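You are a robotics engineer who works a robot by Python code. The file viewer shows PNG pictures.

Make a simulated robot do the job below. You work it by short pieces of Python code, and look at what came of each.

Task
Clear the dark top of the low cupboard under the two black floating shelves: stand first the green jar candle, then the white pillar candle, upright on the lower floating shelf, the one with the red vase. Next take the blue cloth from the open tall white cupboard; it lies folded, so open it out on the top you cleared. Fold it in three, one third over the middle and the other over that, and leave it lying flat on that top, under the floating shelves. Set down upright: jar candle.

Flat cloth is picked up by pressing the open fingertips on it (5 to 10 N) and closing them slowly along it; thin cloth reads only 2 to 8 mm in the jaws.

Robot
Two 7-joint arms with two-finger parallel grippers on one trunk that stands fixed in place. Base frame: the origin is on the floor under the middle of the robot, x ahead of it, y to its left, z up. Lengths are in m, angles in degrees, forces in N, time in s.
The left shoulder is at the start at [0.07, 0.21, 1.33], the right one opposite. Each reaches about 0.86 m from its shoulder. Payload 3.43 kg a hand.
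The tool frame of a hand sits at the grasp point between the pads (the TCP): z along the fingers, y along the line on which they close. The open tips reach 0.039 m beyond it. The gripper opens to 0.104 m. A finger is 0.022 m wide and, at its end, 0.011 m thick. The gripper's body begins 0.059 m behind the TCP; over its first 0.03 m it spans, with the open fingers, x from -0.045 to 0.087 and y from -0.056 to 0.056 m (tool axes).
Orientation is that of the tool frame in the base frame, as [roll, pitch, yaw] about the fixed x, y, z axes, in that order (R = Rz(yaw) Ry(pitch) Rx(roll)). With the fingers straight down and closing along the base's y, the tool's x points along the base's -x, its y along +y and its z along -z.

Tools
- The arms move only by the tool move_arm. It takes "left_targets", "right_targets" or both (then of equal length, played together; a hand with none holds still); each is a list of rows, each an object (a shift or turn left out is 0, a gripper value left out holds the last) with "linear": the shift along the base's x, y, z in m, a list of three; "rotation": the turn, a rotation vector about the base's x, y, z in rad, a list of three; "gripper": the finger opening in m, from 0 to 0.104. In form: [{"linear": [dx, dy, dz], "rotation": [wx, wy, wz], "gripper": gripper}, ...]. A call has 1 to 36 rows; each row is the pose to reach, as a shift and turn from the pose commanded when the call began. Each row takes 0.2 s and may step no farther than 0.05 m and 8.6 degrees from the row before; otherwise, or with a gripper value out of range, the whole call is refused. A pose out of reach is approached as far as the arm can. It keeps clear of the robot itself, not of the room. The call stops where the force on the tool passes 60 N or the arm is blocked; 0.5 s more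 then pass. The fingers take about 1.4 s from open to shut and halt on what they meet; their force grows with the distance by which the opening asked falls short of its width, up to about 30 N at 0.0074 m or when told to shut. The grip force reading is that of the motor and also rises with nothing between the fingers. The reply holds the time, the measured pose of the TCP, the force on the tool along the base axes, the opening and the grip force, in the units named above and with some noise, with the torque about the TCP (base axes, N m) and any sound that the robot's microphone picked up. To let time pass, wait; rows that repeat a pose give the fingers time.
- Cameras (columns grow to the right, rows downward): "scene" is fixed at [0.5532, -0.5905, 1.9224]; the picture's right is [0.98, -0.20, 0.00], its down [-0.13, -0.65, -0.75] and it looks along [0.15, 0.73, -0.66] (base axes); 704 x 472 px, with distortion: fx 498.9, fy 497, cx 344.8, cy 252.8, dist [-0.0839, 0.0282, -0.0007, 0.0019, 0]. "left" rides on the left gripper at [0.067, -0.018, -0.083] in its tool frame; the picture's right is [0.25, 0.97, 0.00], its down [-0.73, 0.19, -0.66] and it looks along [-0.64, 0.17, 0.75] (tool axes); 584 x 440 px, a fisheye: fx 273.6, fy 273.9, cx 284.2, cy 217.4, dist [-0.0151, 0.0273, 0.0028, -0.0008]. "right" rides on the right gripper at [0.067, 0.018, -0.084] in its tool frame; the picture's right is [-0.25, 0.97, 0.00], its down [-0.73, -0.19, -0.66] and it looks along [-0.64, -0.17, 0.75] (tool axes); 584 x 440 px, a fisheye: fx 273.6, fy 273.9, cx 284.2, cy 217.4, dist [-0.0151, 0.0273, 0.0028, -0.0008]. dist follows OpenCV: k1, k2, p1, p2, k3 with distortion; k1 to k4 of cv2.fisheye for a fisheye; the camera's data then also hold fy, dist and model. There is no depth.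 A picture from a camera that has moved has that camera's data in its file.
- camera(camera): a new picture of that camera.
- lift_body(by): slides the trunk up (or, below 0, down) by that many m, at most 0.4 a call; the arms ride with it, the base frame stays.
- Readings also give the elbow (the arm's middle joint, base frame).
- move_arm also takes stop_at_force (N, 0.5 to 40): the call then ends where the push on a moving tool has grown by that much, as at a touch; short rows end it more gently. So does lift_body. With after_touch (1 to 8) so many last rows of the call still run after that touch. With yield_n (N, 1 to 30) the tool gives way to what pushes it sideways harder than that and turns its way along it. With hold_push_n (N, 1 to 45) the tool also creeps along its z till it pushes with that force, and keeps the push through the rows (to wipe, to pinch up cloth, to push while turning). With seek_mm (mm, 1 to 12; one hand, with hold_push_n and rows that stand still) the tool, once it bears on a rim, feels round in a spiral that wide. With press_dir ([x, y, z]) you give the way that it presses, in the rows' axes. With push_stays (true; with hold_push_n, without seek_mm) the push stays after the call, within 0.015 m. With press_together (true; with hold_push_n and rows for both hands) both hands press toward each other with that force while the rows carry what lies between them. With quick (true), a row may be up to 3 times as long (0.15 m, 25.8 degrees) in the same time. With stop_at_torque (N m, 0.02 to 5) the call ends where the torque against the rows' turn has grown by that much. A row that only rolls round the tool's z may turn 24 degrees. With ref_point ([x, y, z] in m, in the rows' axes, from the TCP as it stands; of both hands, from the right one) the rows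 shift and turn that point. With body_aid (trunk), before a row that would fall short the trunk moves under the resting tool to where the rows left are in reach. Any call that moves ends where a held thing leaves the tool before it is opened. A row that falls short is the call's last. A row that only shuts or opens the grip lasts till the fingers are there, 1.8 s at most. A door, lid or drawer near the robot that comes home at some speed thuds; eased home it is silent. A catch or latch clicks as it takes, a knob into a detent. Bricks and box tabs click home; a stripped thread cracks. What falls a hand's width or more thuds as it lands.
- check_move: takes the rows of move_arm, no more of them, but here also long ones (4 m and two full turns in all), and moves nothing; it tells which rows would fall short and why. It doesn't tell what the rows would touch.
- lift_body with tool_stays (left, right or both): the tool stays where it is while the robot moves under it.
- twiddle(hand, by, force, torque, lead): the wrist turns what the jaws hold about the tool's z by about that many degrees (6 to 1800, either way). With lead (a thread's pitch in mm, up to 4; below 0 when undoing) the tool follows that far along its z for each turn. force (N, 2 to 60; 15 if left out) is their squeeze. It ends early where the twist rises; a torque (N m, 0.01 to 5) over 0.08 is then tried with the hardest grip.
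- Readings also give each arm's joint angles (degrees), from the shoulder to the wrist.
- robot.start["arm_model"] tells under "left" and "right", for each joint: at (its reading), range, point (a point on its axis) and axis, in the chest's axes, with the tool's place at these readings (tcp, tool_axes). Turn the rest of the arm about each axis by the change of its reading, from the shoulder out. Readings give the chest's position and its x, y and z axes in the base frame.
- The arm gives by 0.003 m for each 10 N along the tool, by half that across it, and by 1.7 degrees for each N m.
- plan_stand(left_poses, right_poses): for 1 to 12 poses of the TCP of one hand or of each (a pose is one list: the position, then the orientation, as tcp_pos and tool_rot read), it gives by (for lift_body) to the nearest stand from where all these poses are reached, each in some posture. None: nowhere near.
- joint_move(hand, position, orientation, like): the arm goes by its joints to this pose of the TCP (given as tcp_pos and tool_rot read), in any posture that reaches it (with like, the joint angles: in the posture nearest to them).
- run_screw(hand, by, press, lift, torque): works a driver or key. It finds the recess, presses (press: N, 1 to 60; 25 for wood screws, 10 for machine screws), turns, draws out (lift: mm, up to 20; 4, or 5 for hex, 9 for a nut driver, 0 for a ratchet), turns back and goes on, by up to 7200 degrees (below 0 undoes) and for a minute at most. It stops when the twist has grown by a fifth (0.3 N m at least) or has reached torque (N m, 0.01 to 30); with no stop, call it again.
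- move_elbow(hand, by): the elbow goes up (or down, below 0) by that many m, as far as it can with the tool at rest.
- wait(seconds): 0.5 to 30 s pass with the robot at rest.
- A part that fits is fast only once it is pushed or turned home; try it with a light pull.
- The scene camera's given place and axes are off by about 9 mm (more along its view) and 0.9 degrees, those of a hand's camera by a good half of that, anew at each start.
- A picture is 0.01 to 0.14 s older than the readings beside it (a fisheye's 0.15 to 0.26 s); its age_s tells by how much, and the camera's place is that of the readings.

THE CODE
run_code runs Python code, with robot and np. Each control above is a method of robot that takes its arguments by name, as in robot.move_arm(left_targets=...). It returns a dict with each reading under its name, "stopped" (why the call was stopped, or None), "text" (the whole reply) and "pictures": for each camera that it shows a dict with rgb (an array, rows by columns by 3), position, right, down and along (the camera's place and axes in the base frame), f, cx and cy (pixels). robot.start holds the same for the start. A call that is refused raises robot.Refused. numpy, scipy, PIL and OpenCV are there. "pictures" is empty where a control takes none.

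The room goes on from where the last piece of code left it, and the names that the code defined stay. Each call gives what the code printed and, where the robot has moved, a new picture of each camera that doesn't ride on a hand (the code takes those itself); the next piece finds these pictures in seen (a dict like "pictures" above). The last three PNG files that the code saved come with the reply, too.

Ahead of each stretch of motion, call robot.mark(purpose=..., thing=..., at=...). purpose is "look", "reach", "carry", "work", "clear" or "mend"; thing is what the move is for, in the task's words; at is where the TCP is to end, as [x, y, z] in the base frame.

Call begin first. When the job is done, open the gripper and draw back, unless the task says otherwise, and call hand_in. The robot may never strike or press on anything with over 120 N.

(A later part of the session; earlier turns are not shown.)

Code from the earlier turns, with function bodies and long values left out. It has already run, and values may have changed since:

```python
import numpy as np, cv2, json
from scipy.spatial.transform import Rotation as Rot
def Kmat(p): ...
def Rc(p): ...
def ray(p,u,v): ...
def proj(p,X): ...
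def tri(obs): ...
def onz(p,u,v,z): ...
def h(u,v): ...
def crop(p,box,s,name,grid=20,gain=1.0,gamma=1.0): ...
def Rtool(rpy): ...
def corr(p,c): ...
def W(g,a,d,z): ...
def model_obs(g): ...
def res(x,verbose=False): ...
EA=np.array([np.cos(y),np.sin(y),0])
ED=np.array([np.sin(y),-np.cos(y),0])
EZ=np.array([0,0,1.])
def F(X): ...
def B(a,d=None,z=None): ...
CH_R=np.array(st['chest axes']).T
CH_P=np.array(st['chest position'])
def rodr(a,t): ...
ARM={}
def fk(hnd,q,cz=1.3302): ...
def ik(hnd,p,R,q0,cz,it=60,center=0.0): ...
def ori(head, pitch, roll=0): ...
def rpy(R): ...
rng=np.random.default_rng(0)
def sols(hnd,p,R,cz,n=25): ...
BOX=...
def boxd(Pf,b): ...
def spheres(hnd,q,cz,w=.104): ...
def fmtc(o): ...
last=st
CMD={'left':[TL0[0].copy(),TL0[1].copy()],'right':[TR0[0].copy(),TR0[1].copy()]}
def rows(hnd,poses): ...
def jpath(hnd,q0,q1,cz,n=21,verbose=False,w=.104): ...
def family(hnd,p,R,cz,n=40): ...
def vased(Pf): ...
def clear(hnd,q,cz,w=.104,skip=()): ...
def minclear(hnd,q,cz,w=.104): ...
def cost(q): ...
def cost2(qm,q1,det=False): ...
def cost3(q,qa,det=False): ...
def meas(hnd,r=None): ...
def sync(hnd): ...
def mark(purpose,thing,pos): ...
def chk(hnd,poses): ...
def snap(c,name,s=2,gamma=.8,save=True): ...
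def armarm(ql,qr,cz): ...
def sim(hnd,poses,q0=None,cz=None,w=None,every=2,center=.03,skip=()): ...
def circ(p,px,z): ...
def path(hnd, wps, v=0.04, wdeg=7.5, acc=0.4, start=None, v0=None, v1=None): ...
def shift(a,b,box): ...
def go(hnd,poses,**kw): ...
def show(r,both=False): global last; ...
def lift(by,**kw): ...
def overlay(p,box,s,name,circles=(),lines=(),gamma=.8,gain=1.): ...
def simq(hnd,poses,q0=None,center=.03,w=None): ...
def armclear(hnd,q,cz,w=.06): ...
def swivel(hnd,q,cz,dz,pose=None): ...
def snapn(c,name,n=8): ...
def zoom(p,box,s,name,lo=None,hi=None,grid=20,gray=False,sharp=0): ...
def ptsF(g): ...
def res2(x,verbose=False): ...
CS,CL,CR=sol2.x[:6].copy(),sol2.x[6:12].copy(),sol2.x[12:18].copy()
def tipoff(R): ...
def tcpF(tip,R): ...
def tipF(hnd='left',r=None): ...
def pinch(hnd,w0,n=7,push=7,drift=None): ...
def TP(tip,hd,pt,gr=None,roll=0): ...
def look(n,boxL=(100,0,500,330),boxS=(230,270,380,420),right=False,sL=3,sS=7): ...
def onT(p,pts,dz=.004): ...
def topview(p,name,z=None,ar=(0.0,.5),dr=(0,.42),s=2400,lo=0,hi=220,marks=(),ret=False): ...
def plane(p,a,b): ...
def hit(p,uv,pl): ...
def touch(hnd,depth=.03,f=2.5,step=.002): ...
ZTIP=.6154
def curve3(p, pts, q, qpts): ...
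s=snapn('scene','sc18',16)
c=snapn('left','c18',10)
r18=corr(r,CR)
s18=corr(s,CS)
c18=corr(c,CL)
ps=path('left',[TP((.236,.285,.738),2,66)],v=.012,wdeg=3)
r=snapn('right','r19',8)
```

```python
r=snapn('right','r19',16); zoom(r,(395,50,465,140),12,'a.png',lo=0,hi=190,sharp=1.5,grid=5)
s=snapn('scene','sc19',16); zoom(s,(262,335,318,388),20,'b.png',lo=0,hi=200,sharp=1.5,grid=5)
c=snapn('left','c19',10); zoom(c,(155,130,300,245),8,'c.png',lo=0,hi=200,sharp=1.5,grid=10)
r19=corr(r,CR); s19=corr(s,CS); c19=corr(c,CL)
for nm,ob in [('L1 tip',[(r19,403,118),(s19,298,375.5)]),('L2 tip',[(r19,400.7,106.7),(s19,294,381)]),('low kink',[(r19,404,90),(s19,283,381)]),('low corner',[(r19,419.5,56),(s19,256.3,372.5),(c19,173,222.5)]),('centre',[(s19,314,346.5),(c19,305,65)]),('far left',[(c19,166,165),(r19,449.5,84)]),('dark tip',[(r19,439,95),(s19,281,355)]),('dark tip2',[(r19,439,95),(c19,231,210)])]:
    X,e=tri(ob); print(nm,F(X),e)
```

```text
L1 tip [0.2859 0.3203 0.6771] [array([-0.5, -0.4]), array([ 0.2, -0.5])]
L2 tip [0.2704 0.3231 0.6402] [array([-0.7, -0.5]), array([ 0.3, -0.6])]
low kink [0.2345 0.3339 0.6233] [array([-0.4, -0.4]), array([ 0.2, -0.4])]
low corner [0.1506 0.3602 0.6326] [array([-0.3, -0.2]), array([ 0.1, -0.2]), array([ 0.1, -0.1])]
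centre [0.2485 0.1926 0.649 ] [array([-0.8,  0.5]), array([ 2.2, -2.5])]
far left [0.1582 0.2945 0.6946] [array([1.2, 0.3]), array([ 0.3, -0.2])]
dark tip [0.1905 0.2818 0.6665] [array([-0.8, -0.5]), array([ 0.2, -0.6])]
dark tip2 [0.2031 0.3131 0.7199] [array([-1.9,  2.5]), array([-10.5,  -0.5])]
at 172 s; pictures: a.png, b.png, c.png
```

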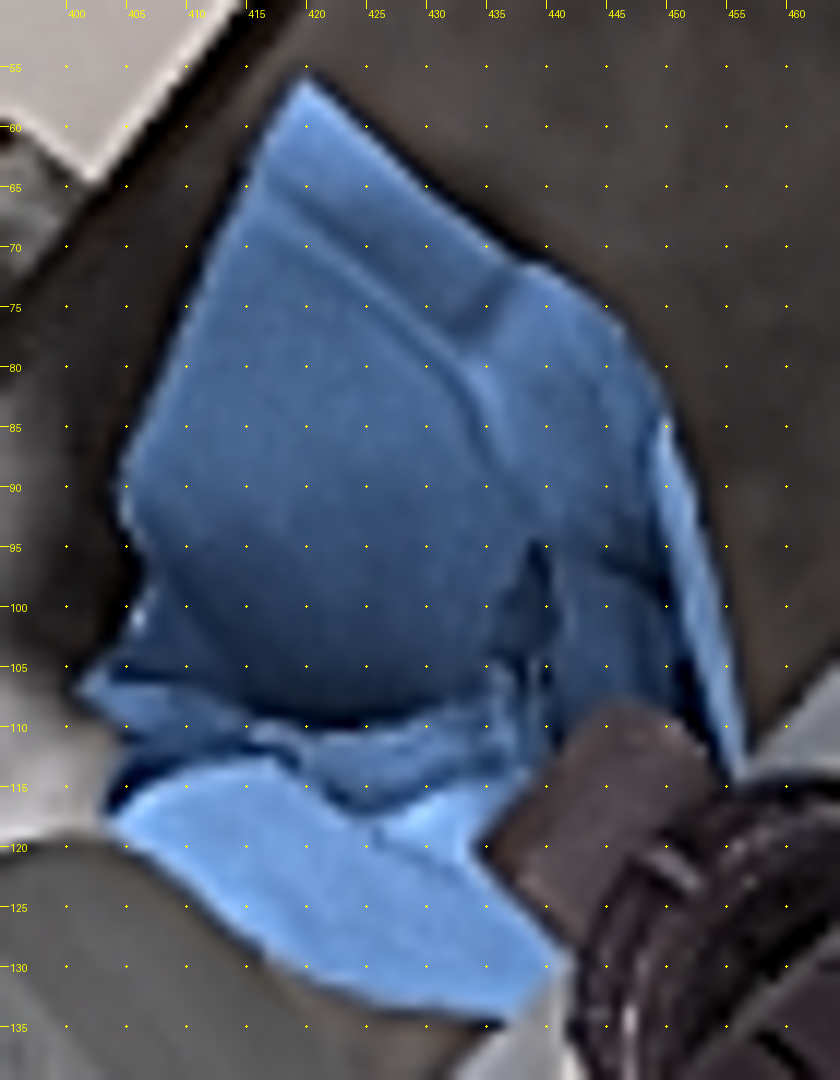

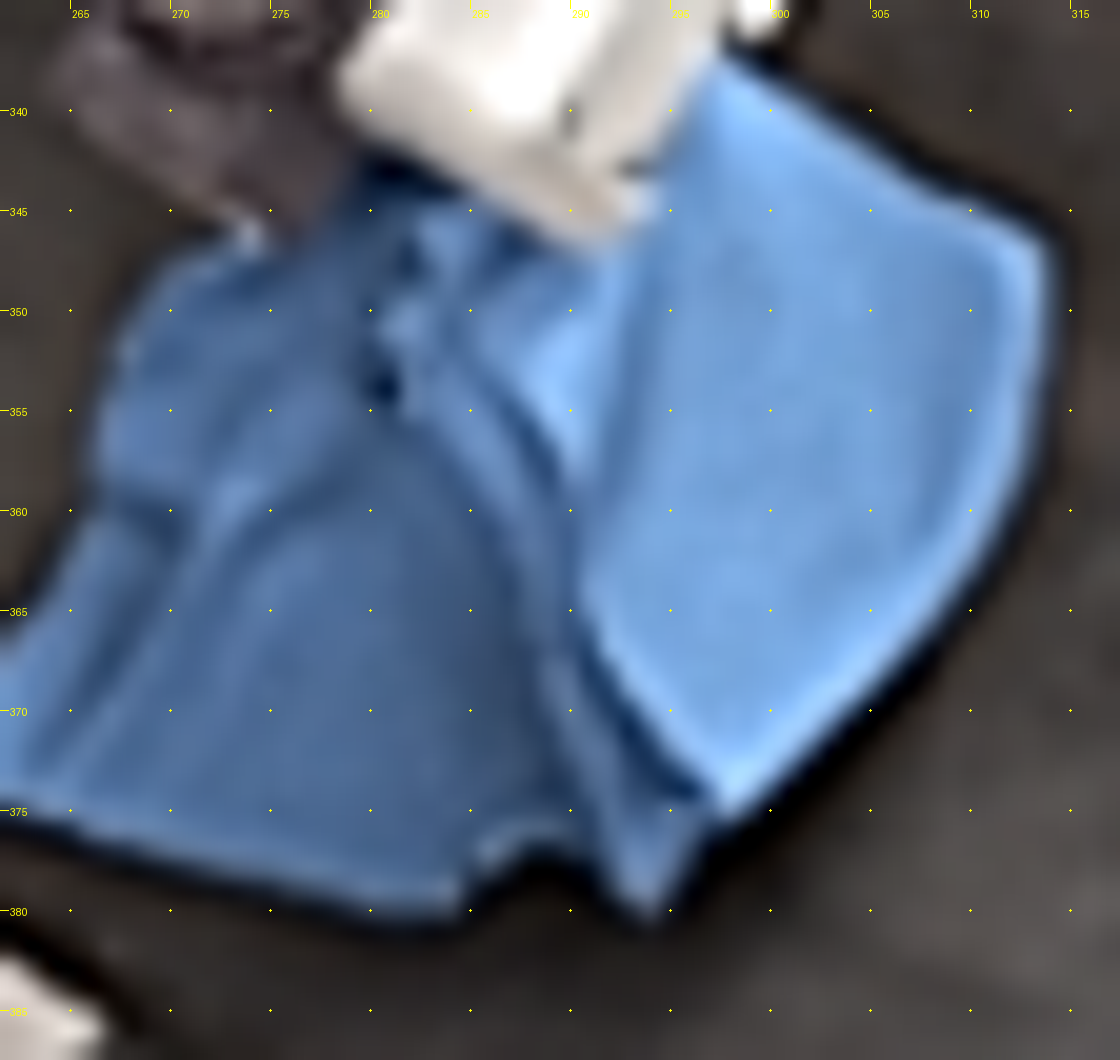

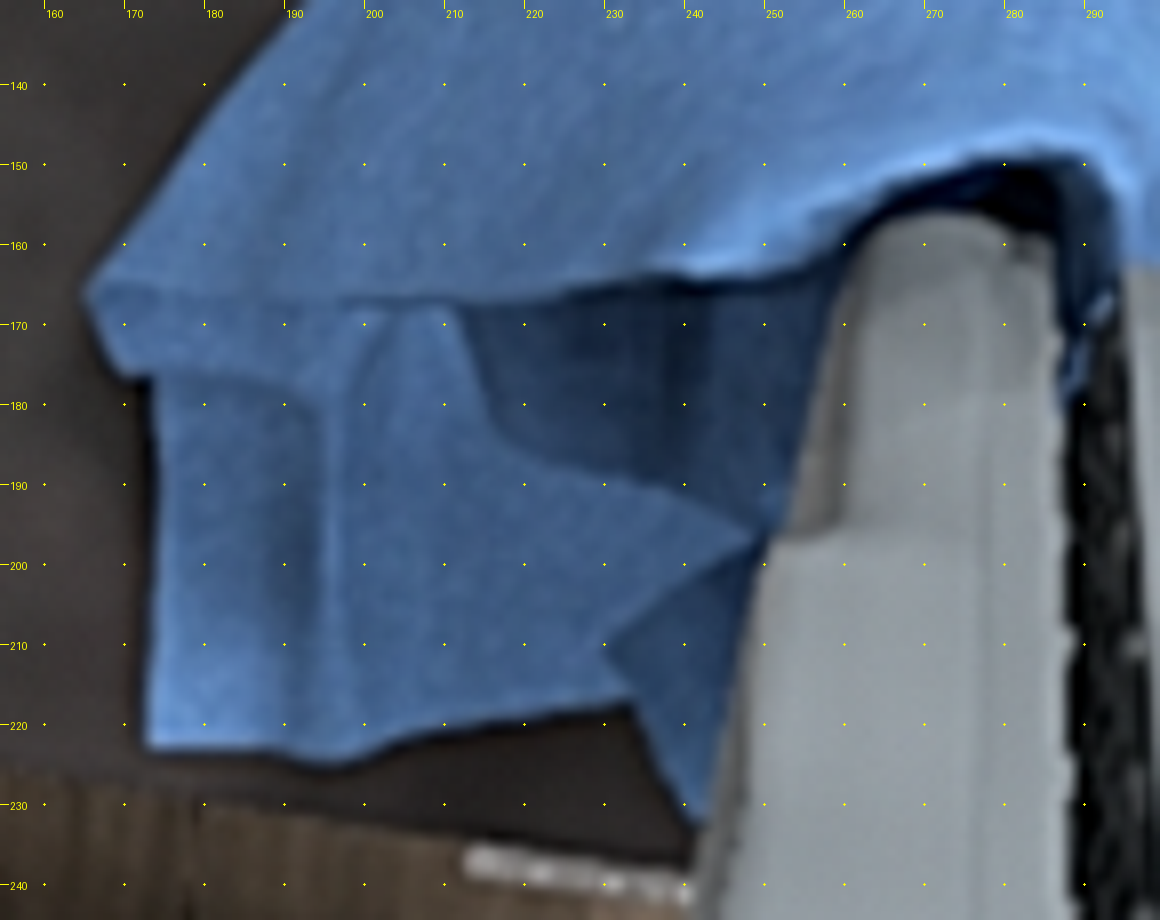

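```python
c,s=look('20',boxL=(60,0,540,400),boxS=(220,250,400,430),right=False,sL=2.5,sS=6)
r=snapn('right','r20',6); zoom(r,(340,20,520,200),6,'c.png',grid=20,lo=0,hi=220,sharp=.8)
print(tipF())
```

```text
Traceback (most recent call last):
  File "code89", line 1, in <module>
    c,s=look('20',boxL=(60,0,540,400),boxS=(220,250,400,430),right=False,sL=2.5,sS=6)
        ~~~~^^^^^^^^^^^^^^^^^^^^^^^^^^^^^^^^^^^^^^^^^^^^^^^^^^^^^^^^^^^^^^^^^^^^^^^^^
  File "code69", line 3, in look
    c=snapn('left','c'+n,4); zoom(c,boxL,sL,'a.png',lo=0,hi=220,sharp=.6)
                             ~~~~^^^^^^^^^^^^^^^^^^^^^^^^^^^^^^^^^^^^^^^^
  File "code56", line 12, in zoom
    crop(np.clip((a-lo)/(hi-lo),0,1)*255,box,s,name,grid=grid)
    ~~~~^^^^^^^^^^^^^^^^^^^^^^^^^^^^^^^^^^^^^^^^^^^^^^^^^^^^^^
  File "code2", line 41, in crop
    im=Image.fromarray(a).crop(box).resize(((x1-x0)*s,(y1-y0)*s),Image.BICUBIC)
TypeError: 'float' object cannot be interpreted as an integer
at 172 s; pictures: none, as the robot has not moved
```

```python
c,s=look('20',boxL=(60,0,540,400),boxS=(220,250,400,430),right=False,sL=3,sS=6)
r=snapn('right','r20',6); zoom(r,(340,20,520,200),6,'c.png',grid=20,lo=0,hi=220,sharp=.8)
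print(tipF())
```

```text
[0.2353 0.2836 0.7397]
at 172 s; pictures: a.png, b.png, c.png
```

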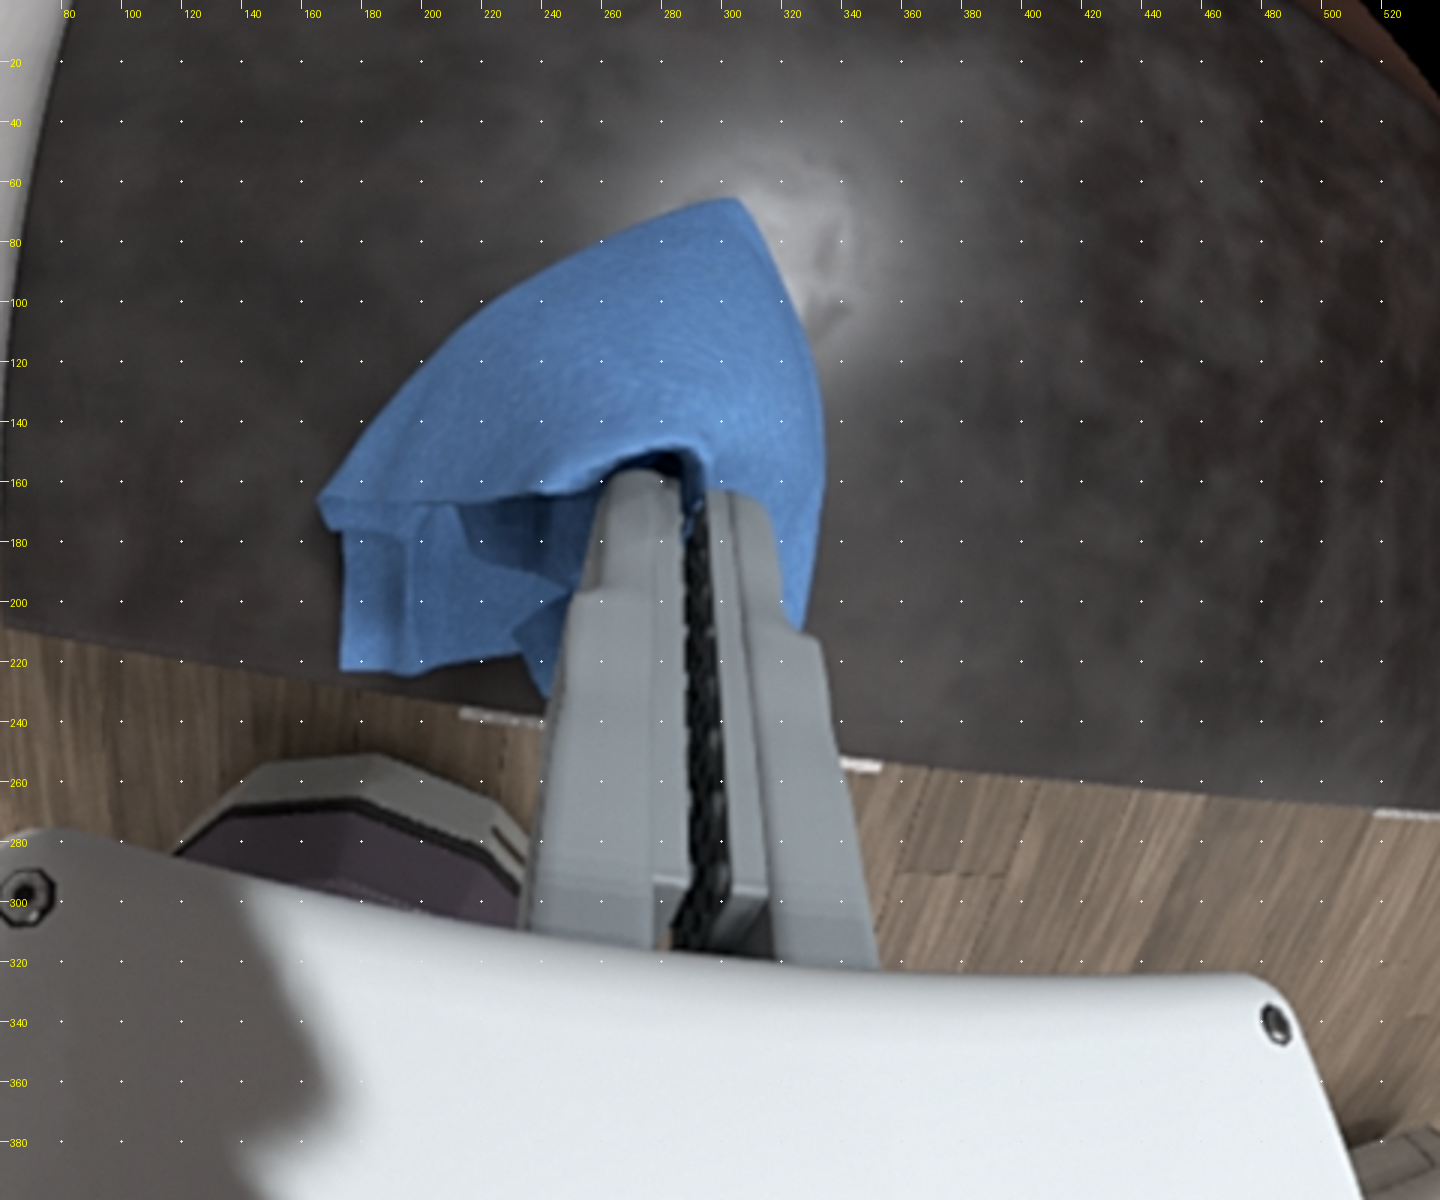

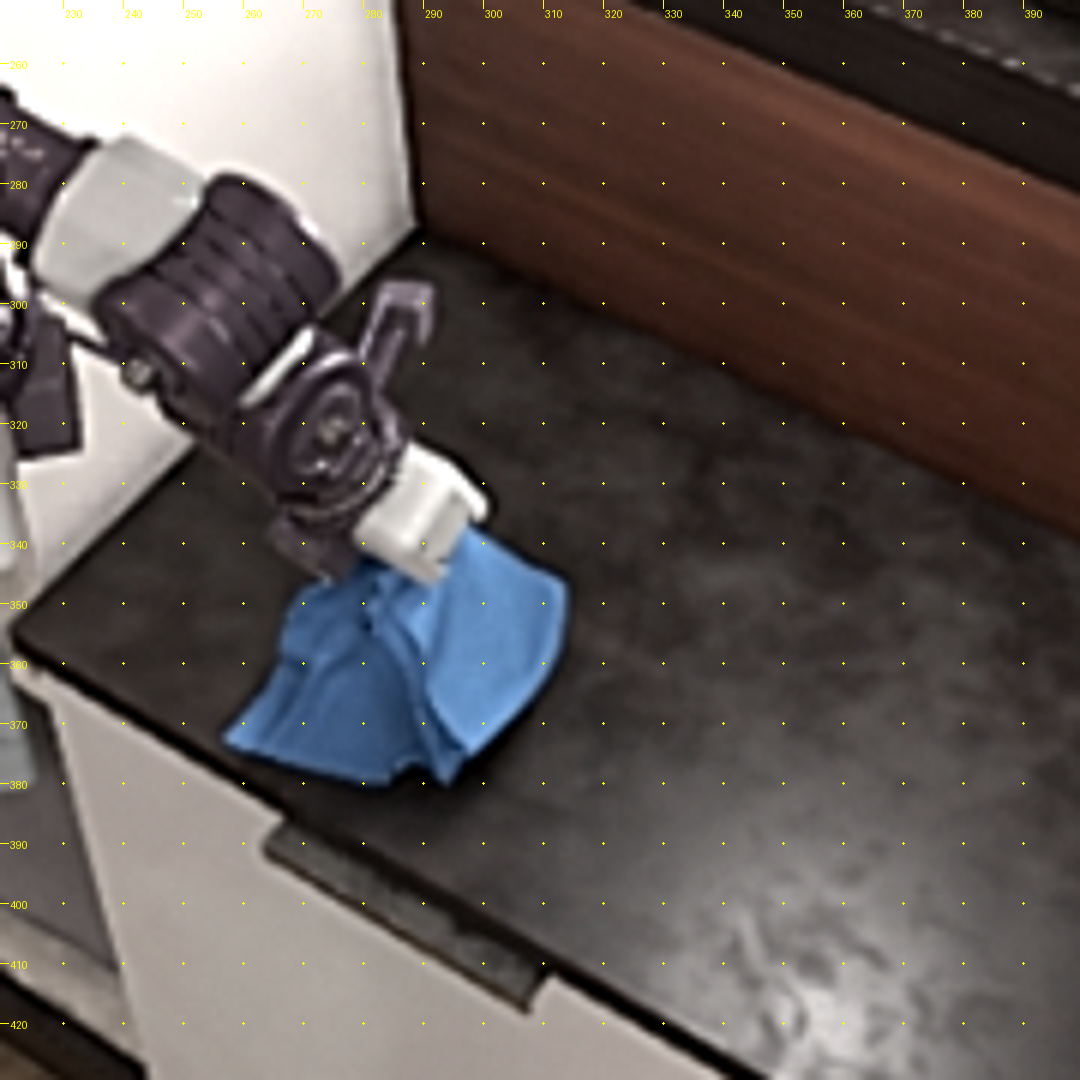

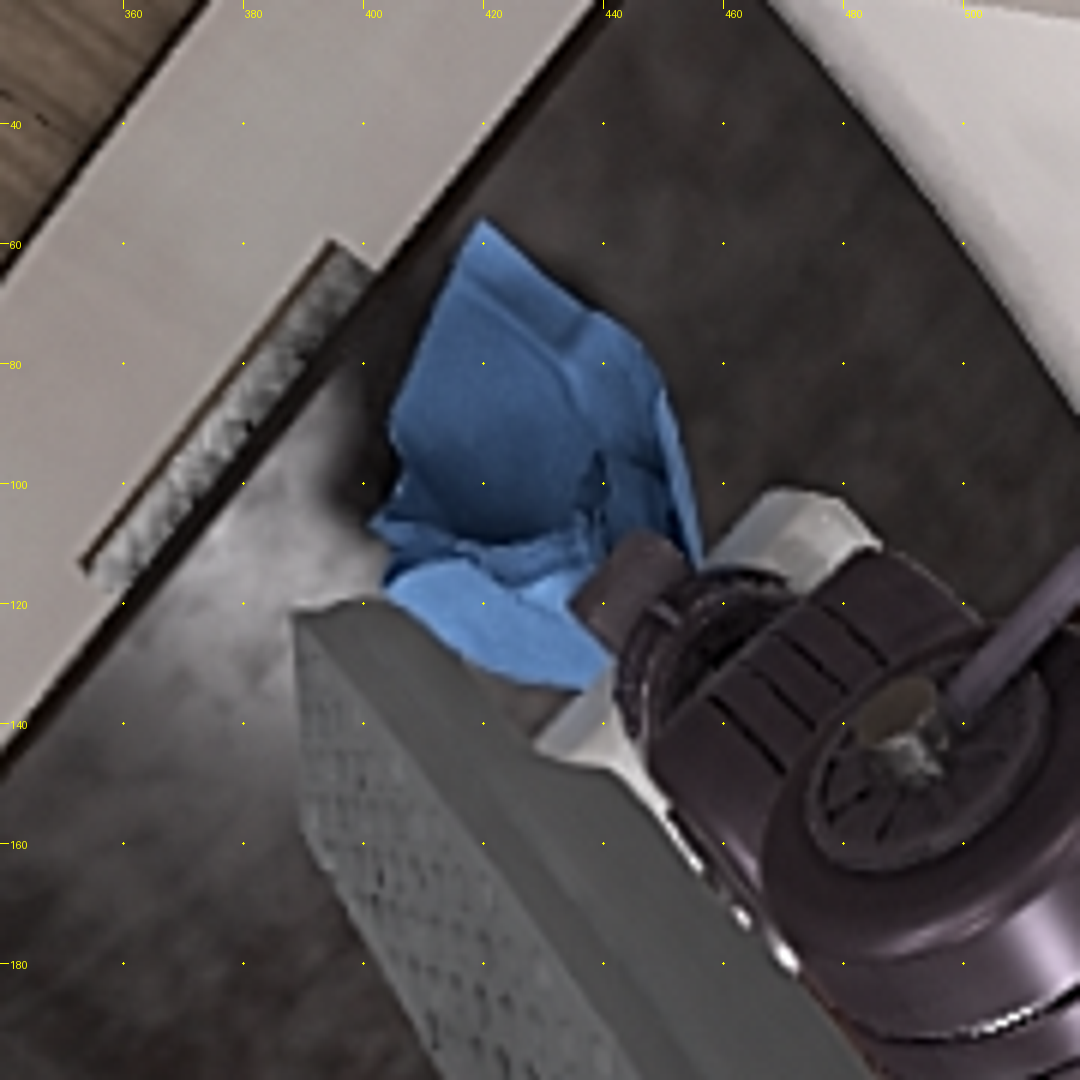

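```python
print(BOX)
cz=last['chest position'][2]; qR=np.array(last['right_joint angles']); qL=np.array(last['left_joint angles'])
print('rng',ARM['right']['rng'].T, ARM['left']['rng'].T)
print('R pts',F(fk('right',qR,cz)[2]).round(3)); print('L pts',F(fk('left',qL,cz)[2]).round(3))
Rr=meas('right')[1]; print('right tool axes in F', [np.round([v@EA,v@ED,v@EZ],2) for v in Rr.T])
for roll in (0,180):
  for hd,pt in [(0,55),(-15,50),(15,50)]:
    t,R,_=TP((0.165,0.345,0.616),hd,pt,roll=roll)
    fam=family('right',B(t),R,cz,40)
    print(roll,hd,pt,len(fam))
    for q in sorted(fam,key=lambda q:abs(q-qR).max())[:4]:
        print('  ',q.round(0),'el',F(fk('right',q,cz)[2][3]).round(2),'clr %.0f'%(1000*minclear('right',q,cz)),'arms %.0f'%(1000*armarm(qL,q,cz)))
```

```text
{'side': (-0.022, 0, 0, 0.336, 0, 2.2), 'wall': (-1, 3, -0.2, 0, 0, 2.5), 'low': (0, 2.5, 0, 0.372, 0, np.float64(0.6226736771064528)), 'shelf': (0, 0.64, 0, 0.223, 1.119, np.float64(1.167157692693288)), 'upper': (0, 0.64, 0, 0.223, 1.66, 1.715), 'c1': (-0.505, -0.02, 0, 0.331, 0.484, 0.504), 'c2': (-0.505, -0.02, 0, 0.328, np.float64(0.8386492392560806), np.float64(0.8586492392560806)), 'c3': (-0.505, -0.02, 0, 0.328, 1.172, 1.197), 'c4': (-0.505, -0.02, 0, 0.331, 1.52, 1.56), 'lside': (-0.6, -0.503, 0, 0.9, 0, 2.2), 'bottle': (-0.45, -0.33, 0.15, 0.27, np.float64(0.8638902039160048), np.float64(1.1338902039160048))}
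rng [[ -66.  -23. -147.    2.  -84. -115. -172.]
 [ 170.  147.  147.  144.   84.  115.  172.]] [[ -66.  -23. -147.    2.  -84. -115. -172.]
 [ 170.  147.  147.  144.   84.  115.  172.]]
R pts [[0.201 1.005 1.016]
 [0.251 1.054 1.016]
 [0.256 1.013 1.114]
 [0.269 0.889 1.331]
 [0.273 0.664 1.343]
 [0.312 0.6   1.335]
 [0.312 0.6   1.28 ]]
L pts [[ 0.004  0.809  1.016]
 [-0.047  0.759  1.016]
 [-0.038  0.656  1.042]
 [ 0.012  0.416  1.092]
 [ 0.229  0.393  1.038]
 [ 0.229  0.375  0.964]
 [ 0.23   0.352  0.914]]
right tool axes in F [array([-0.7 ,  0.71,  0.  ]), array([-0.71, -0.7 , -0.  ]), array([ 0.,  0., -1.])]
0 0 55 0
0 -15 50 0
0 15 50 0
180 0 55 0
180 -15 50 0
180 15 50 0
at 172 s; pictures: none, as the robot has not moved
```

```python
def best(hnd,tip,hd,pt,cz,roll=0,n=12,qref=None):
    t,R,_=TP(tip,hd,pt,roll=roll); m=ARM[hnd]; out=[]
    for i in range(n):
        q,e=ik(hnd,B(t),R,rng.uniform(m['rng'][:,0],m['rng'][:,1]) if (i or qref is None) else qref,cz,center=0); out.append((e,q))
    return sorted(out,key=lambda x:x[0])
for cz_ in (1.016,.95,.88,.8):
    for hd,pt in [(0,55),(0,40),(-15,40),(15,40),(0,25)]:
        o=best('right',(0.165,0.345,0.616),hd,pt,cz_,n=10)
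        print(cz_,hd,pt,'e %.0f'%(o[0][0]*1000),o[0][1].round(0),sum(e<1e-3 for e,q in o))
```

```text
1.016 0 55 e 48 [  51.  -21.  -65.   58.  -39.  -55. -110.] 0
1.016 0 40 e 0 [ 62. -21. -96.  61. -23. -43. -88.] 2
1.016 -15 40 e 0 [  46.  -18.  -67.   60.  -26.  -39. -134.] 5
1.016 15 40 e 22 [  51.  -21.  -88.   63.   -9.  -61. -102.] 0
1.016 0 25 e 0 [  44.  -15.  -92.   65.   14.  -40. -128.] 3
0.95 0 55 e 54 [ 73. -21. -83.  59. -57. -37. -71.] 0
0.95 0 40 e 0 [  47.  -21.  -67.   70.  -20.  -60. -124.] 5
0.95 -15 40 e 0 [  46.  -20.  -57.   68.  -35.  -49. -132.] 6
0.95 15 40 e 21 [  50.  -21.  -77.   72.  -10.  -70. -111.] 0
0.95 0 25 e 0 [  27.  -21.  -62.   76.   14.  -45. -169.] 2
0.88 0 55 e 62 [ 78. -21. -74.  62. -68. -36. -68.] 0
0.88 0 40 e 2 [ 71. -21. -78.  72. -49. -51. -76.] 0
0.88 -15 40 e 0 [ 66. -18. -68.  71. -49. -42. -99.] 2
0.88 15 40 e 30 [ 57. -21. -71.  78. -32. -74. -94.] 0
0.88 0 25 e 0 [  90.  -21. -114.   83.  -22.  -50.  -51.] 2
0.8 0 55 e 64 [ 95. -21. -79.  64. -72. -20. -55.] 0
0.8 0 40 e 9 [ 92. -21. -84.  75. -57. -36. -52.] 0
0.8 -15 40 e 0 [ 110.  -20. -111.   78.  -30.  -11.  -46.] 3
0.8 15 40 e 53 [ 57. -21. -64.  85. -33. -79. -99.] 0
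0.8 0 25 e 0 [ 102.  -21. -107.   87.  -35.  -45.  -37.] 2
at 172 s; pictures: none, as the robot has not moved
```

```python
import time
def bfk(hnd,Q,cz):
    m=ARM[hnd]; N=len(Q); R=np.repeat(CH_R[None],N,0); t=np.zeros((N,3)); t[:,0]=CH_P[0]; t[:,1]=CH_P[1]; t[:,2]=cz
    pts=np.zeros((N,7,3)); axs=np.zeros((N,7,3))
    for i in range(7):
        pts[:,i]=R@m['pt'][i]+t; axs[:,i]=R@m['ax'][i]
        x,y,z=m['ax'][i]; K=np.array([[0,-z,y],[z,0,-x],[-y,x,0]]); th=np.radians(Q[:,i]-m['at'][i])[:,None,None]
        Ri=np.eye(3)+np.sin(th)*K+(1-np.cos(th))*(K@K)
        t=t+np.einsum('nij,nj->ni',R,m['pt'][i]-Ri@m['pt'][i]); R=R@Ri
    return R@m['tcp']+t,R@m['Rt'],pts,axs
def bik(hnd,P,RR,Q,cz,it=50,mg=2):
    m=ARM[hnd]; Q=Q.copy(); lo,hi=m['rng'][:,0]+mg,m['rng'][:,1]-mg
    for k in range(it):
        t,Rt,pts,axs=bfk(hnd,Q,cz); e=np.c_[P-t,.25*Rot.from_matrix(RR@Rt.transpose(0,2,1)).as_rotvec()]
        J=np.concatenate([np.cross(axs,t[:,None]-pts),.25*axs],2).transpose(0,2,1); act=np.ones_like(Q)
        for _ in range(2):
            Ja=J*act[:,None]; dq=np.einsum('nij,ni->nj',Ja,np.linalg.solve(Ja@Ja.transpose(0,2,1)+3e-4*np.eye(6),e[...,None])[...,0])
            act=act*~(((Q<=lo+1e-6)&(dq<0))|((Q>=hi-1e-6)&(dq>0)))
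        dq*=np.minimum(1,.35/np.maximum(abs(dq).max(1),1e-9))[:,None]; Q=np.clip(Q+np.degrees(dq),lo,hi)
    return Q,np.linalg.norm(e,axis=1)
def reach(hnd,cases,ns=12):
    # cases: (tip,hd,pt,roll,cz) -> list of solutions
    P=[];RR=[];CZ=[]
    for tip,hd,pt,roll,cz in cases:
        t,R,_=TP(tip,hd,pt,roll=roll); P+=[B(t)]*ns; RR+=[R]*ns; CZ+=[cz]*ns
    m=ARM[hnd]; Q,e=bik(hnd,np.array(P),np.array(RR),rng.uniform(m['rng'][:,0],m['rng'][:,1],(len(P),7)),np.array(CZ))
    return [Q[i*ns:(i+1)*ns][e[i*ns:(i+1)*ns]<1e-3] for i in range(len(cases))]
t0=time.time()
hds=[-45,-30,-15,0,15,30]; pts_=[20,30,40,50,60,70]
for tip in [(0.15,0.345,0.616),(0.25,0.345,0.616),(0.42,0.345,0.616),(0.42,0.33,0.92)]:
    print(tip)
    for cz_ in (1.1,1.016,.92):
        cs=[(tip,h,p,0,cz_) for h in hds for p in pts_]; o=reach('right',cs,10)
        print('  cz',cz_,' '.join(f"{h}:{[p for p,s in zip(pts_,o[i*6:(i+1)*6]) if len(s)]}".replace(' ','') for i,h in enumerate(hds)))
print(time.time()-t0)
```

```text
(0.15, 0.345, 0.616)
  cz 1.1 -45:[] -30:[20,30] -15:[20,30] 0:[] 15:[] 30:[]
  cz 1.016 -45:[20,30] -30:[20,30,40] -15:[20,30] 0:[20,30] 15:[] 30:[]
  cz 0.92 -45:[20,30,40] -30:[20,30,40] -15:[20,30,40] 0:[20,30] 15:[] 30:[]
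(0.25, 0.345, 0.616)
  cz 1.1 -45:[] -30:[30,40] -15:[20,30,40] 0:[20,30,40] 15:[30,40] 30:[]
  cz 1.016 -45:[20,30] -30:[20,30,40,50] -15:[20,30] 0:[20,30,40,50] 15:[20,30,40] 30:[]
  cz 0.92 -45:[20,30,40,50] -30:[20,30,40,50] -15:[20,30,40,50] 0:[20,30,40,50] 15:[20,30,40] 30:[20,30]
(0.42, 0.345, 0.616)
  cz 1.1 -45:[] -30:[] -15:[] 0:[20,30,40] 15:[20,30,40,50] 30:[20,30,40]
  cz 1.016 -45:[] -30:[] -15:[20,30,40,50] 0:[20,30,40,50] 15:[20,30,40,50] 30:[20,30,40,50]
  cz 0.92 -45:[] -30:[20,30,40,50] -15:[20,30,40,50,60] 0:[20,30,40,50,60] 15:[20,30,40,50,60] 30:[20,30,40,50]
(0.42, 0.33, 0.92)
  cz 1.1 -45:[] -30:[20,30,50] -15:[20,30,40,50] 0:[20,30,40,50] 15:[20,30,40] 30:[20,30,40,50]
  cz 1.016 -45:[20] -30:[20,30,40,50] -15:[20,30,40,50] 0:[20,30,40,50] 15:[20,30,40,50] 30:[20,30,40]
  cz 0.92 -45:[] -30:[20,30,40] -15:[20,30,40] 0:[20,30,40,50] 15:[20,30,40] 30:[20,30,40]
6.430431365966797
at 172 s; pictures: none, as the robot has not moved
```

```python
def scanL(tip,czs,hds,pts_,ns=10,hnd='left',w=.05):
    print(hnd,tip)
    for cz_ in czs:
        cs=[(tip,h,p,0,cz_) for h in hds for p in pts_]; o=reach(hnd,cs,ns); txt=[]
        for c_,sol in zip(cs,o):
            if len(sol):
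                cl=[minclear2(hnd,q,cz_,w) for q in sol]; k=int(np.argmax(cl))
                if cl[k]>-.002: txt.append(f"{c_[1]}/{c_[2]}:{cl[k]*1000:.0f}")
        print('  cz',cz_,' '.join(txt))
def minclear2(hnd,q,cz,w=.05):
    sp=spheres(hnd,q,cz,w); s=np.concatenate([v for k,v in sp.items() if k!='fing']); Pf=F(s[:,:3])
    bb=np.array(list(BOX.values())); d=np.maximum(bb[None,:,0::2]-Pf[:,None],Pf[:,None]-bb[None,:,1::2])
    dd=(np.linalg.norm(np.maximum(d,0),axis=2)+np.minimum(d.max(2),0)).min(1)
    return (np.minimum(dd,vased(Pf))-s[:,3]).min()
t0=time.time()
for tip in [(0.12,0.08,0.616),(0.14,0.08,0.616)]: scanL(tip,(1.05,.98,.92,.85),[-15,0,10,20],[30,40,50,60])
for tip in [(0.38,0.08,0.616),(0.40,0.08,0.616)]: scanL(tip,(1.0,.95,.9,.85),[10,20,30,40],[25,32,40,47])
print(time.time()-t0)
```

```text
left (0.12, 0.08, 0.616)
  cz 1.05 -15/30:20 -15/40:43 -15/50:59 -15/60:33 0/30:20 0/40:43 0/50:59 0/60:45 10/30:20 10/40:27 10/50:26 10/60:30 20/40:3 20/50:-0 20/60:23
  cz 0.98 -15/30:20 -15/40:43 -15/50:59 -15/60:51 0/30:20 0/40:43 0/50:59 0/60:45 10/30:20 10/40:41 10/50:27 10/60:39 20/40:12 20/50:2 20/60:23
  cz 0.92 -15/30:20 -15/40:43 -15/50:59 -15/60:51 0/30:20 0/40:43 0/50:56 0/60:45 10/30:20 10/40:40 10/50:44 10/60:42 20/40:-0 20/50:18 20/60:29
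  cz 0.85 -15/30:20 -15/40:43 -15/50:59 -15/60:51 0/30:20 0/40:43 0/50:59 0/60:45 10/30:20 10/40:38 10/50:34 10/60:15 20/30:3 20/50:8
left (0.14, 0.08, 0.616)
  cz 1.05 -15/30:20 -15/40:43 -15/50:59 -15/60:51 0/30:20 0/40:43 0/50:59 0/60:45 10/30:20 10/40:43 10/50:45 10/60:42 20/30:20 20/40:29 20/50:9 20/60:17
  cz 0.98 -15/30:20 -15/40:43 -15/50:59 -15/60:51 0/30:20 0/40:43 0/50:59 0/60:45 10/30:20 10/40:43 10/50:45 10/60:42 20/30:20 20/40:28 20/50:29
  cz 0.92 -15/30:20 -15/40:43 -15/50:59 -15/60:51 0/30:20 0/40:43 0/50:59 0/60:45 10/30:20 10/40:43 10/50:59 10/60:32 20/30:20 20/40:30 20/50:34 20/60:39
  cz 0.85 -15/30:20 -15/40:43 -15/50:59 -15/60:51 0/30:20 0/40:43 0/50:59 0/60:45 10/30:20 10/40:43 10/50:53 10/60:31 20/30:20 20/40:23 20/50:35 20/60:20
left (0.38, 0.08, 0.616)
  cz 1.0 20/25:8 30/25:7 30/32:24 40/25:7 40/32:25
  cz 0.95 10/25:7 10/32:24 20/25:7 20/32:24 20/40:43 30/25:7 30/32:24 30/40:43 40/25:7 40/32:24 40/40:43
  cz 0.9 10/25:7 10/32:24 10/40:43 20/25:7 20/32:24 20/40:43 30/25:7 30/32:24 30/40:43 30/47:55 40/25:7 40/32:24 40/40:43 40/47:55
  cz 0.85 10/25:7 10/32:24 10/40:43 20/25:7 20/32:24 20/40:43 20/47:55 30/25:7 30/32:24 30/40:43 30/47:55 40/25:7 40/32:24 40/40:43 40/47:55
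left (0.4, 0.08, 0.616)
  cz 1.0 
  cz 0.95 20/25:7 20/32:25 30/25:7 30/32:24 40/25:7 40/32:24
  cz 0.9 10/25:7 10/32:24 20/25:7 20/32:24 20/40:43 30/25:7 30/32:24 30/40:43 40/25:7 40/32:24 40/40:43
  cz 0.85 10/25:7 10/32:24 20/25:7 20/32:24 20/40:43 30/25:7 30/32:24 30/40:43 40/25:7 40/32:24 40/40:43
6.700952529907227
at 172 s; pictures: none, as the robot has not moved
```

```python
def uniq(sol,tol=10):
    o=[]
    for q in sol:
        if all(abs(q-x).max()>tol for x in o): o.append(q)
    return o
def pairs(L,Rr,cz_,ns=40,w=.05):
    sl=uniq(reach('left',[(*L,0,cz_)],ns)[0]); sr=uniq(reach('right',[(*Rr,0,cz_)],ns)[0])
    print('L',L,'R',Rr,'cz',cz_,len(sl),len(sr))
    for q in sorted(sr,key=lambda q:q[0]): print('   R',q.round(0),'el',F(fk('right',q,cz_)[2][3]).round(2),'clr %.0f'%(1000*minclear2('right',q,cz_)))
    for q in sorted(sl,key=lambda q:q[0]):
        c=minclear2('left',q,cz_)
        if c>-.02: print('   L',q.round(0),'el',F(fk('left',q,cz_)[2][3]).round(2),'clr %.0f'%(1000*c),'arms',[int(1000*armarm(q,r,cz_)) for r in sr[:3]])
pairs(((0.13,0.08,0.616),5,45),((0.13,0.32,0.616),-22,33),.98)
pairs(((0.13,0.08,0.616),10,55),((0.13,0.32,0.616),-22,33),.95)
pairs(((0.39,0.08,0.616),25,36),((0.39,0.32,0.616),0,40),.9)
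```

```text
L ((0.13, 0.08, 0.616), 5, 45) R ((0.13, 0.32, 0.616), -22, 33) cz 0.98 16 5
   R [  48.  -21.  -66.   56.  -25.  -30. -138.] el [0.32 0.77 0.77] clr 37
   R [  53.  -20.  -76.   57.  -24.  -26. -127.] el [0.33 0.76 0.79] clr 37
   R [  60.  -19.  -88.   57.  -21.  -22. -113.] el [0.35 0.75 0.82] clr 37
   R [  65.  -20.  -97.   58.  -18.  -19. -102.] el [0.35 0.74 0.84] clr 37
   R [  71.  -21. -107.   58.  -14.  -16.  -91.] el [0.35 0.73 0.87] clr 37
   L [  34.   26.    7.   69.    1.  -65. -156.] el [-0.02  0.5   0.73] clr 8 arms [30, 30, 30]
   L [  35.   22.   11.   68.   11.  -65. -170.] el [0.01 0.51 0.73] clr 26 arms [13, 13, 13]
   L [ 42.  10.  27.  66.  33. -57. 153.] el [0.08 0.52 0.74] clr 48 arms [-26, -26, -26]
   L [ 50.   4.  42.  64.  40. -49. 132.] el [0.12 0.53 0.77] clr 52 arms [-34, -34, -40]
   L [ 63.  -2.  68.  64.  41. -35. 105.] el [0.17 0.52 0.83] clr 52 arms [-40, -33, -33]
   L [ 88.   2. 120.  67.  23. -15.  60.] el [0.18 0.48 0.95] clr 50 arms [46, 46, 47]
   L [ 98.  11. 145.  68.   9. -10.  38.] el [0.14 0.45 1.  ] clr 48 arms [48, 48, 48]
L ((0.13, 0.08, 0.616), 10, 55) R ((0.13, 0.32, 0.616), -22, 33) cz 0.95 17 3
   R [  49.  -21.  -63.   60.  -29.  -34. -137.] el [0.32 0.77 0.75] clr 37
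   R [  55.  -19.  -73.   61.  -27.  -29. -124.] el [0.34 0.76 0.77] clr 37
   R [  78.  -21. -110.   62.  -15.  -17.  -83.] el [0.36 0.72 0.87] clr 37
   L [  43.   24.   16.   63.   -2.  -77. -170.] el [0.02 0.48 0.74] clr 9 arms [28, 28, 28]
   L [ 46.  20.  18.  62.  20. -75. 167.] el [0.04 0.49 0.74] clr 37 arms [9, 9, 9]
   L [ 48.  17.  21.  60.  31. -73. 155.] el [0.06 0.49 0.75] clr 39 arms [-3, -3, -3]
   L [ 64.   8.  48.  52.  57. -50. 108.] el [0.13 0.48 0.82] clr 52 arms [-29, -15, -10]
   L [ 71.   6.  65.  51.  57. -37.  93.] el [0.14 0.47 0.85] clr 55 arms [-18, -3, 0]
   L [ 77.   5.  79.  52.  55. -27.  83.] el [0.15 0.47 0.88] clr 55 arms [-8, 3, 9]
   L [ 84.   6.  96.  55.  50. -16.  69.] el [0.15 0.47 0.91] clr 39 arms [17, 26, 31]
   L [ 93.   9. 118.  58.  38.  -4.  51.] el [0.14 0.46 0.96] clr 27 arms [63, 71, 75]
   L [ 98.  11. 129.  60.  31.   1.  42.] el [0.13 0.45 0.98] clr 25 arms [88, 92, 92]
   L [103.  16. 144.  62.  20.   5.  29.] el [0.11 0.44 1.  ] clr 27 arms [91, 91, 91]
L ((0.39, 0.08, 0.616), 25, 36) R ((0.39, 0.32, 0.616), 0, 40) cz 0.9 13 6
   R [  47.  -21.  -18.   61.  -27.  -60. -168.] el [0.34 0.77 0.7 ] clr 56
   R [  68.   -6.  -61.   57.  -42.  -34. -110.] el [0.44 0.78 0.78] clr 56
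   R [  72.   -5.  -71.   58.  -41.  -28. -101.] el [0.45 0.77 0.8 ] clr 56
   R [ 80.  -4. -87.  59. -37. -20. -87.] el [0.46 0.77 0.84] clr 56
   R [  92.   -7. -113.   61.  -25.  -10.  -64.] el [0.45 0.76 0.9 ] clr 56
   R [ 102.  -14. -140.   63.   -8.   -5.  -39.] el [0.41 0.74 0.95] clr 56
   L [  60.   11.   -5.   38.    7.  -46. -169.] el [0.13 0.49 0.75] clr 34 arms [36, 36, 36]
   L [ 61.   5.  10.  37.  17. -42. 170.] el [0.16 0.5  0.76] clr 34 arms [19, 19, 19]
   L [  61.   17.  -21.   38.   -6.  -46. -145.] el [0.11 0.47 0.76] clr 34 arms [59, 59, 59]
   L [ 63.   2.  20.  35.  22. -39. 157.] el [0.17 0.51 0.77] clr 34 arms [10, 10, 10]
   L [ 68.  -2.  40.  33.  28. -30. 135.] el [0.19 0.51 0.79] clr 34 arms [11, 11, 11]
   L [  70.   24.  -51.   35.  -22.  -38. -109.] el [0.09 0.45 0.8 ] clr 34 arms [68, 68, 68]
   L [ 78.  24. -78.  32. -29. -28. -84.] el [0.1  0.44 0.84] clr 34 arms [72, 72, 72]
   L [ 79.  -5.  81.  32.  29. -12.  97.] el [0.2  0.51 0.83] clr 34 arms [22, 22, 22]
   L [ 82.  23. -95.  31. -30. -21. -70.] el [0.11 0.44 0.85] clr 34 arms [66, 66, 66]
   L [  85.   22. -108.   32.  -30.  -16.  -59.] el [0.12 0.44 0.86] clr 34 arms [60, 60, 60]
   L [  90.   19. -134.   33.  -26.   -6.  -37.] el [0.13 0.45 0.88] clr 34 arms [52, 52, 52]
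   L [ 92.  -1. 140.  38.  10.   3.  43.] el [0.19 0.5  0.89] clr 34 arms [57, 57, 57]
   L [  92.   17. -145.   35.  -23.   -3.  -27.] el [0.14 0.45 0.89] clr 34 arms [51, 51, 51]
at 172 s; pictures: none, as the robot has not moved
```

```python
def ikq3(hnd,cases,q3s,qref):
    # IK with joint 3 fixed
    P=[];RR=[];CZ=[];Q=[]
    for tip,hd,pt,roll,cz in cases:
        t,R,_=TP(tip,hd,pt,roll=roll)
        for q3 in q3s: P.append(B(t)); RR.append(R); CZ.append(cz); q=np.array(qref,float); q[6]+=(q[2]-q3)*.9; q[2]=q3; Q.append(q)
    P=np.array(P);RR=np.array(RR);CZ=np.array(CZ);Q=np.array(Q); m=ARM[hnd]; lo,hi=m['rng'][:,0]+2,m['rng'][:,1]-2
    for k in range(40):
        t,Rt,pts,axs=bfk(hnd,Q,CZ); e=np.c_[P-t,.25*Rot.from_matrix(RR@Rt.transpose(0,2,1)).as_rotvec()]
        J=np.concatenate([np.cross(axs,t[:,None]-pts),.25*axs],2).transpose(0,2,1); J[:,:,2]=0
        dq=np.einsum('nij,ni->nj',J,np.linalg.solve(J@J.transpose(0,2,1)+1e-4*np.eye(6),e[...,None])[...,0])
        dq*=np.minimum(1,.35/np.maximum(abs(dq).max(1),1e-9))[:,None]; Q=np.clip(Q+np.degrees(dq),lo,hi)
    return Q.reshape(len(cases),len(q3s),7),np.linalg.norm(e,axis=1).reshape(len(cases),len(q3s))
for a in (.13,.15):
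  for cz_ in (1.04,.99,.94):
    cs=[((a,.08,.616),h,p,0,cz_) for h in (-20,-10,0,10) for p in (35,45,55,62)]
    Q,e=ikq3('left',cs,[-145,-130],qL)
    print(a,cz_,' '.join(f"{c[1]}/{c[2]}:"+','.join(f"{minclear2('left',Q[i,j],cz_)*1000:.0f}" if e[i,j]<1e-3 else '-' for j in range(2)) for i,c in enumerate(cs)))
cs=[((.14,.08,.616),0,45,0,.99)]; Q,e=ikq3('left',cs,[-145,-130],qL); print(Q.round(0),F(fk('left',Q[0,0],.99)[2]).round(3), fmtc(clear('left',Q[0,0],.99)))
```

```text
0.13 1.04 -20/35:32,32 -20/45:52,52 -20/55:-,- -20/62:-,- -10/35:32,25 -10/45:28,24 -10/55:34,35 -10/62:-,- 0/35:10,-8 0/45:8,-7 0/55:15,5 0/62:29,37 10/35:-25,-36 10/45:-21,-31 10/55:-12,-21 10/62:7,6
0.13 0.99 -20/35:32,32 -20/45:43,36 -20/55:48,54 -20/62:-,- -10/35:18,14 -10/45:16,12 -10/55:20,18 -10/62:33,43 0/35:-2,-18 0/45:-4,-19 0/55:4,-7 0/62:15,14 10/35:-35,-40 10/45:-28,-40 10/55:-22,-32 10/62:-5,-10
0.13 0.94 -20/35:32,27 -20/45:32,25 -20/55:36,36 -20/62:-,- -10/35:12,6 -10/45:12,4 -10/55:15,11 -10/62:24,28 0/35:-10,-22 0/45:-11,-25 0/55:-4,-15 0/62:9,4 10/35:-39,-40 10/45:-35,-47 10/55:-28,-37 10/62:-12,-18
0.15 1.04 -20/35:32,32 -20/45:52,52 -20/55:-,- -20/62:-,- -10/35:32,32 -10/45:42,36 -10/55:52,59 -10/62:-,- 0/35:19,8 0/45:18,11 0/55:25,25 0/62:40,- 10/35:-9,-22 10/45:-7,-19 10/55:7,-2 10/62:27,32
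0.15 0.99 -20/35:32,32 -20/45:52,52 -20/55:65,- -20/62:-,- -10/35:30,20 -10/45:27,20 -10/55:33,31 -10/62:44,- 0/35:11,-4 0/45:11,-1 0/55:14,10 0/62:27,32 10/35:-19,-32 10/45:-17,-28 10/55:-4,-15 10/62:14,11
0.15 0.94 -20/35:32,32 -20/45:49,41 -20/55:57,64 -20/62:-,- -10/35:21,13 -10/45:19,13 -10/55:25,21 -10/62:42,44 0/35:6,-12 0/45:6,-9 0/55:12,2 0/62:19,21 10/35:-25,-38 10/45:-23,-30 10/55:-12,-23 10/62:7,2
[[[  95.   39. -145.   61.  -33.  -18.  -13.]
  [  91.   43. -130.   60.  -38.  -23.  -23.]]] [[ 0.004  0.809  0.99 ]
 [-0.047  0.759  0.99 ]
 [-0.036  0.653  0.998]
 [ 0.009  0.407  0.992]
 [ 0.135  0.276  0.859]
 [ 0.14   0.241  0.792]
 [ 0.14   0.202  0.753]] upper:10(side) fore:5(side) wrist:69(low) hand:52(low) fing:-2(low)
at 172 s; pictures: none, as the robot has not moved
```

```python
sync('right'); sync('left')
CMD['right'][1]=Rtool([180,0,180])
def simr(hnd,poses,q0=None,center=.03,every=3,cz=None):
    q=np.array(q0 if q0 is not None else last[hnd+'_joint angles']); cz=cz or last['chest position'][2]
    oth=np.array(last[('right' if hnd=='left' else 'left')+'_joint angles']); w=last[hnd+'_width']
    for i,(p,R,gr) in enumerate(poses):
        q,e=ik(hnd,p,R,q,cz,center=center)
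        if gr is not None: w=gr
        if i%every==0 or i==len(poses)-1: print(i,F(p).round(3),q.round(0),f'e{e*1000:.0f}','el',F(fk(hnd,q,cz)[2][3]).round(2),'clr %.0f'%(1000*minclear2(hnd,q,cz,w)),'arms:%.0f'%(1000*(armarm(q,oth,cz) if hnd=='left' else armarm(oth,q,cz))))
    return q
ps=path('right',[TP((0.36,0.50,0.92),-55,55,.08),TP((0.25,0.41,0.73),-26,36,.05),TP((0.185,0.36,0.655),-22,34,.04)],v=.045,wdeg=8)
print(len(ps)); q=simr('right',ps); chk('right',ps)
t,R,_=TP((0.185,0.36,0.655),-22,34)
for q in uniq(reach('right',[((0.185,0.36,0.655),-22,34,0,1.016)],40)[0]):
    print(q.round(0),jpath('right',qR,q,1.016),'arms',min(armarm(qL,qR+(q-qR)*s,1.016) for s in np.linspace(0,1,15)).round(3))
```

```text
21
0 [0.32  0.593 1.132] [ 160.  -13. -139.   71.  -28.   85. -162.] e0 el [0.28 0.88 1.33] clr 312 arms:96
3 [0.351 0.578 1.109] [ 151.   -8. -138.   68.  -27.   84. -144.] e0 el [0.34 0.87 1.31] clr 294 arms:90
6 [0.366 0.555 1.062] [ 141.   -1. -129.   70.  -33.   74. -126.] e0 el [0.4  0.86 1.28] clr 279 arms:88
9 [0.371 0.526 1.   ] [ 128.    6. -117.   75.  -39.   56. -109.] e0 el [0.46 0.86 1.22] clr 258 arms:100
12 [0.359 0.492 0.917] [ 111.   12. -105.   84.  -38.   30.  -92.] e0 el [0.52 0.85 1.14] clr 243 arms:79
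15 [0.294 0.453 0.809] [  93.    9. -101.   92.  -30.   -3.  -85.] e0 el [0.52 0.82 1.03] clr 232 arms:43
18 [0.221 0.404 0.713] [  75.   -3. -101.   81.  -20.  -20.  -92.] e0 el [0.46 0.78 0.92] clr 125 arms:17
20 [0.195 0.384 0.686] [  70.   -8. -101.   73.  -17.  -21.  -96.] e0 el [0.42 0.77 0.89] clr 92 arms:28
every row is in reach
[  46.  -11.  -62.   71.  -33.  -34. -135.] (np.float64(0.123), np.float64(-0.0), (np.float64(0.037), 'fing/low'), np.float64(0.596)) arms -0.047
[  76.  -10. -111.   73.  -12.  -19.  -86.] (np.float64(0.056), np.float64(-0.0), (np.float64(0.037), 'fing/low'), np.float64(0.533)) arms -0.025
[  35.  -17.  -44.   70.  -36.  -43. -155.] (np.float64(0.184), np.float64(0.0), (np.float64(0.037), 'fing/low'), np.float64(0.682)) arms -0.049
[  86.  -16. -128.   74.   -2.  -18.  -70.] (np.float64(0.075), np.float64(-0.0), (np.float64(0.037), 'fing/low'), np.float64(0.542)) arms -0.016
[  62.   -8.  -87.   72.  -24.  -24. -109.] (np.float64(0.059), np.float64(0.0), (np.float64(0.037), 'fing/low'), np.float64(0.541)) arms -0.04
[  92.  -21. -139.   73.    5.  -18.  -58.] (np.float64(0.088), np.float64(0.0), (np.float64(0.037), 'fing/low'), np.float64(0.552)) arms -0.019
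[  30.  -21.  -35.   70.  -35.  -47. -167.] (np.float64(0.22), np.float64(0.0), (np.float64(0.018), 'fing/side'), np.float64(0.749)) arms -0.042
at 172 s; pictures: scene
```

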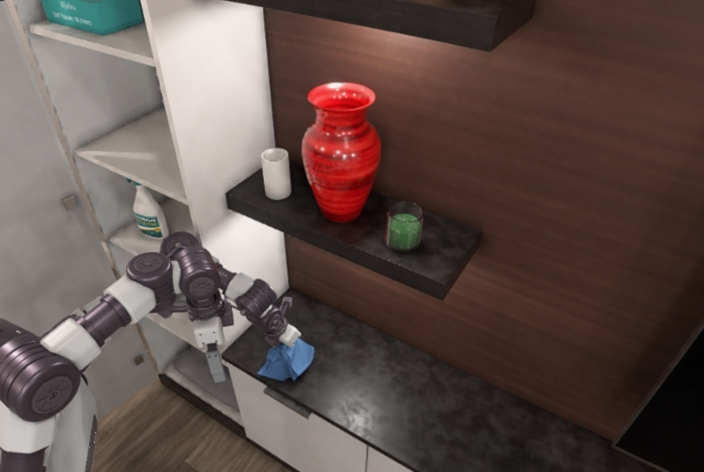

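```python
ps=path('right',[TP((0.345,0.52,0.90),-55,55,.08),TP((0.25,0.455,0.70),-26,36,.05),TP((0.185,0.375,0.645),-22,34,.04)],v=.045,wdeg=8)
print(len(ps)); q=simr('right',ps,every=2); chk('right',ps)
print(CR,CL)
```

```text
21
0 [0.319 0.594 1.132] [ 160.  -13. -139.   71.  -28.   85. -162.] e0 el [0.28 0.88 1.33] clr 312 arms:95
2 [0.335 0.585 1.117] [ 154.  -10. -137.   70.  -28.   84. -149.] e0 el [0.31 0.88 1.32] clr 301 arms:88
4 [0.346 0.575 1.09 ] [ 148.   -5. -133.   71.  -31.   79. -137.] e0 el [0.36 0.87 1.3 ] clr 292 arms:80
6 [0.352 0.562 1.052] [ 140.    1. -125.   75.  -36.   69. -125.] e0 el [0.41 0.87 1.28] clr 287 arms:80
8 [0.355 0.548 1.008] [ 131.    6. -117.   80.  -40.   57. -113.] e0 el [0.45 0.87 1.24] clr 280 arms:93
10 [0.356 0.534 0.959] [ 121.   11. -110.   85.  -41.   44. -101.] e0 el [0.5  0.87 1.19] clr 267 arms:85
12 [0.346 0.518 0.892] [ 109.   16. -104.   93.  -38.   23.  -91.] e0 el [0.53 0.87 1.12] clr 276 arms:80
14 [0.311 0.503 0.813] [  96.   15. -102.  100.  -32.    0.  -87.] e0 el [0.54 0.85 1.04] clr 260 arms:83
16 [0.267 0.482 0.74 ] [  81.   11. -102.  100.  -24.  -20.  -90.] e0 el [0.52 0.83 0.95] clr 194 arms:82
18 [0.219 0.431 0.691] [  71.    0. -101.   86.  -18.  -24.  -95.] e0 el [0.47 0.8  0.9 ] clr 126 arms:52
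20 [0.195 0.399 0.676] [  68.   -6. -100.   76.  -17.  -23.  -99.] e0 el [0.43 0.78 0.88] clr 94 arms:44
every row is in reach
[0.0005 0.0011 0.0022 0.0007 0.0029 0.0055] [-0.0011  0.0012 -0.0009 -0.0003 -0.0035 -0.0068]
at 172 s; pictures: scene
```

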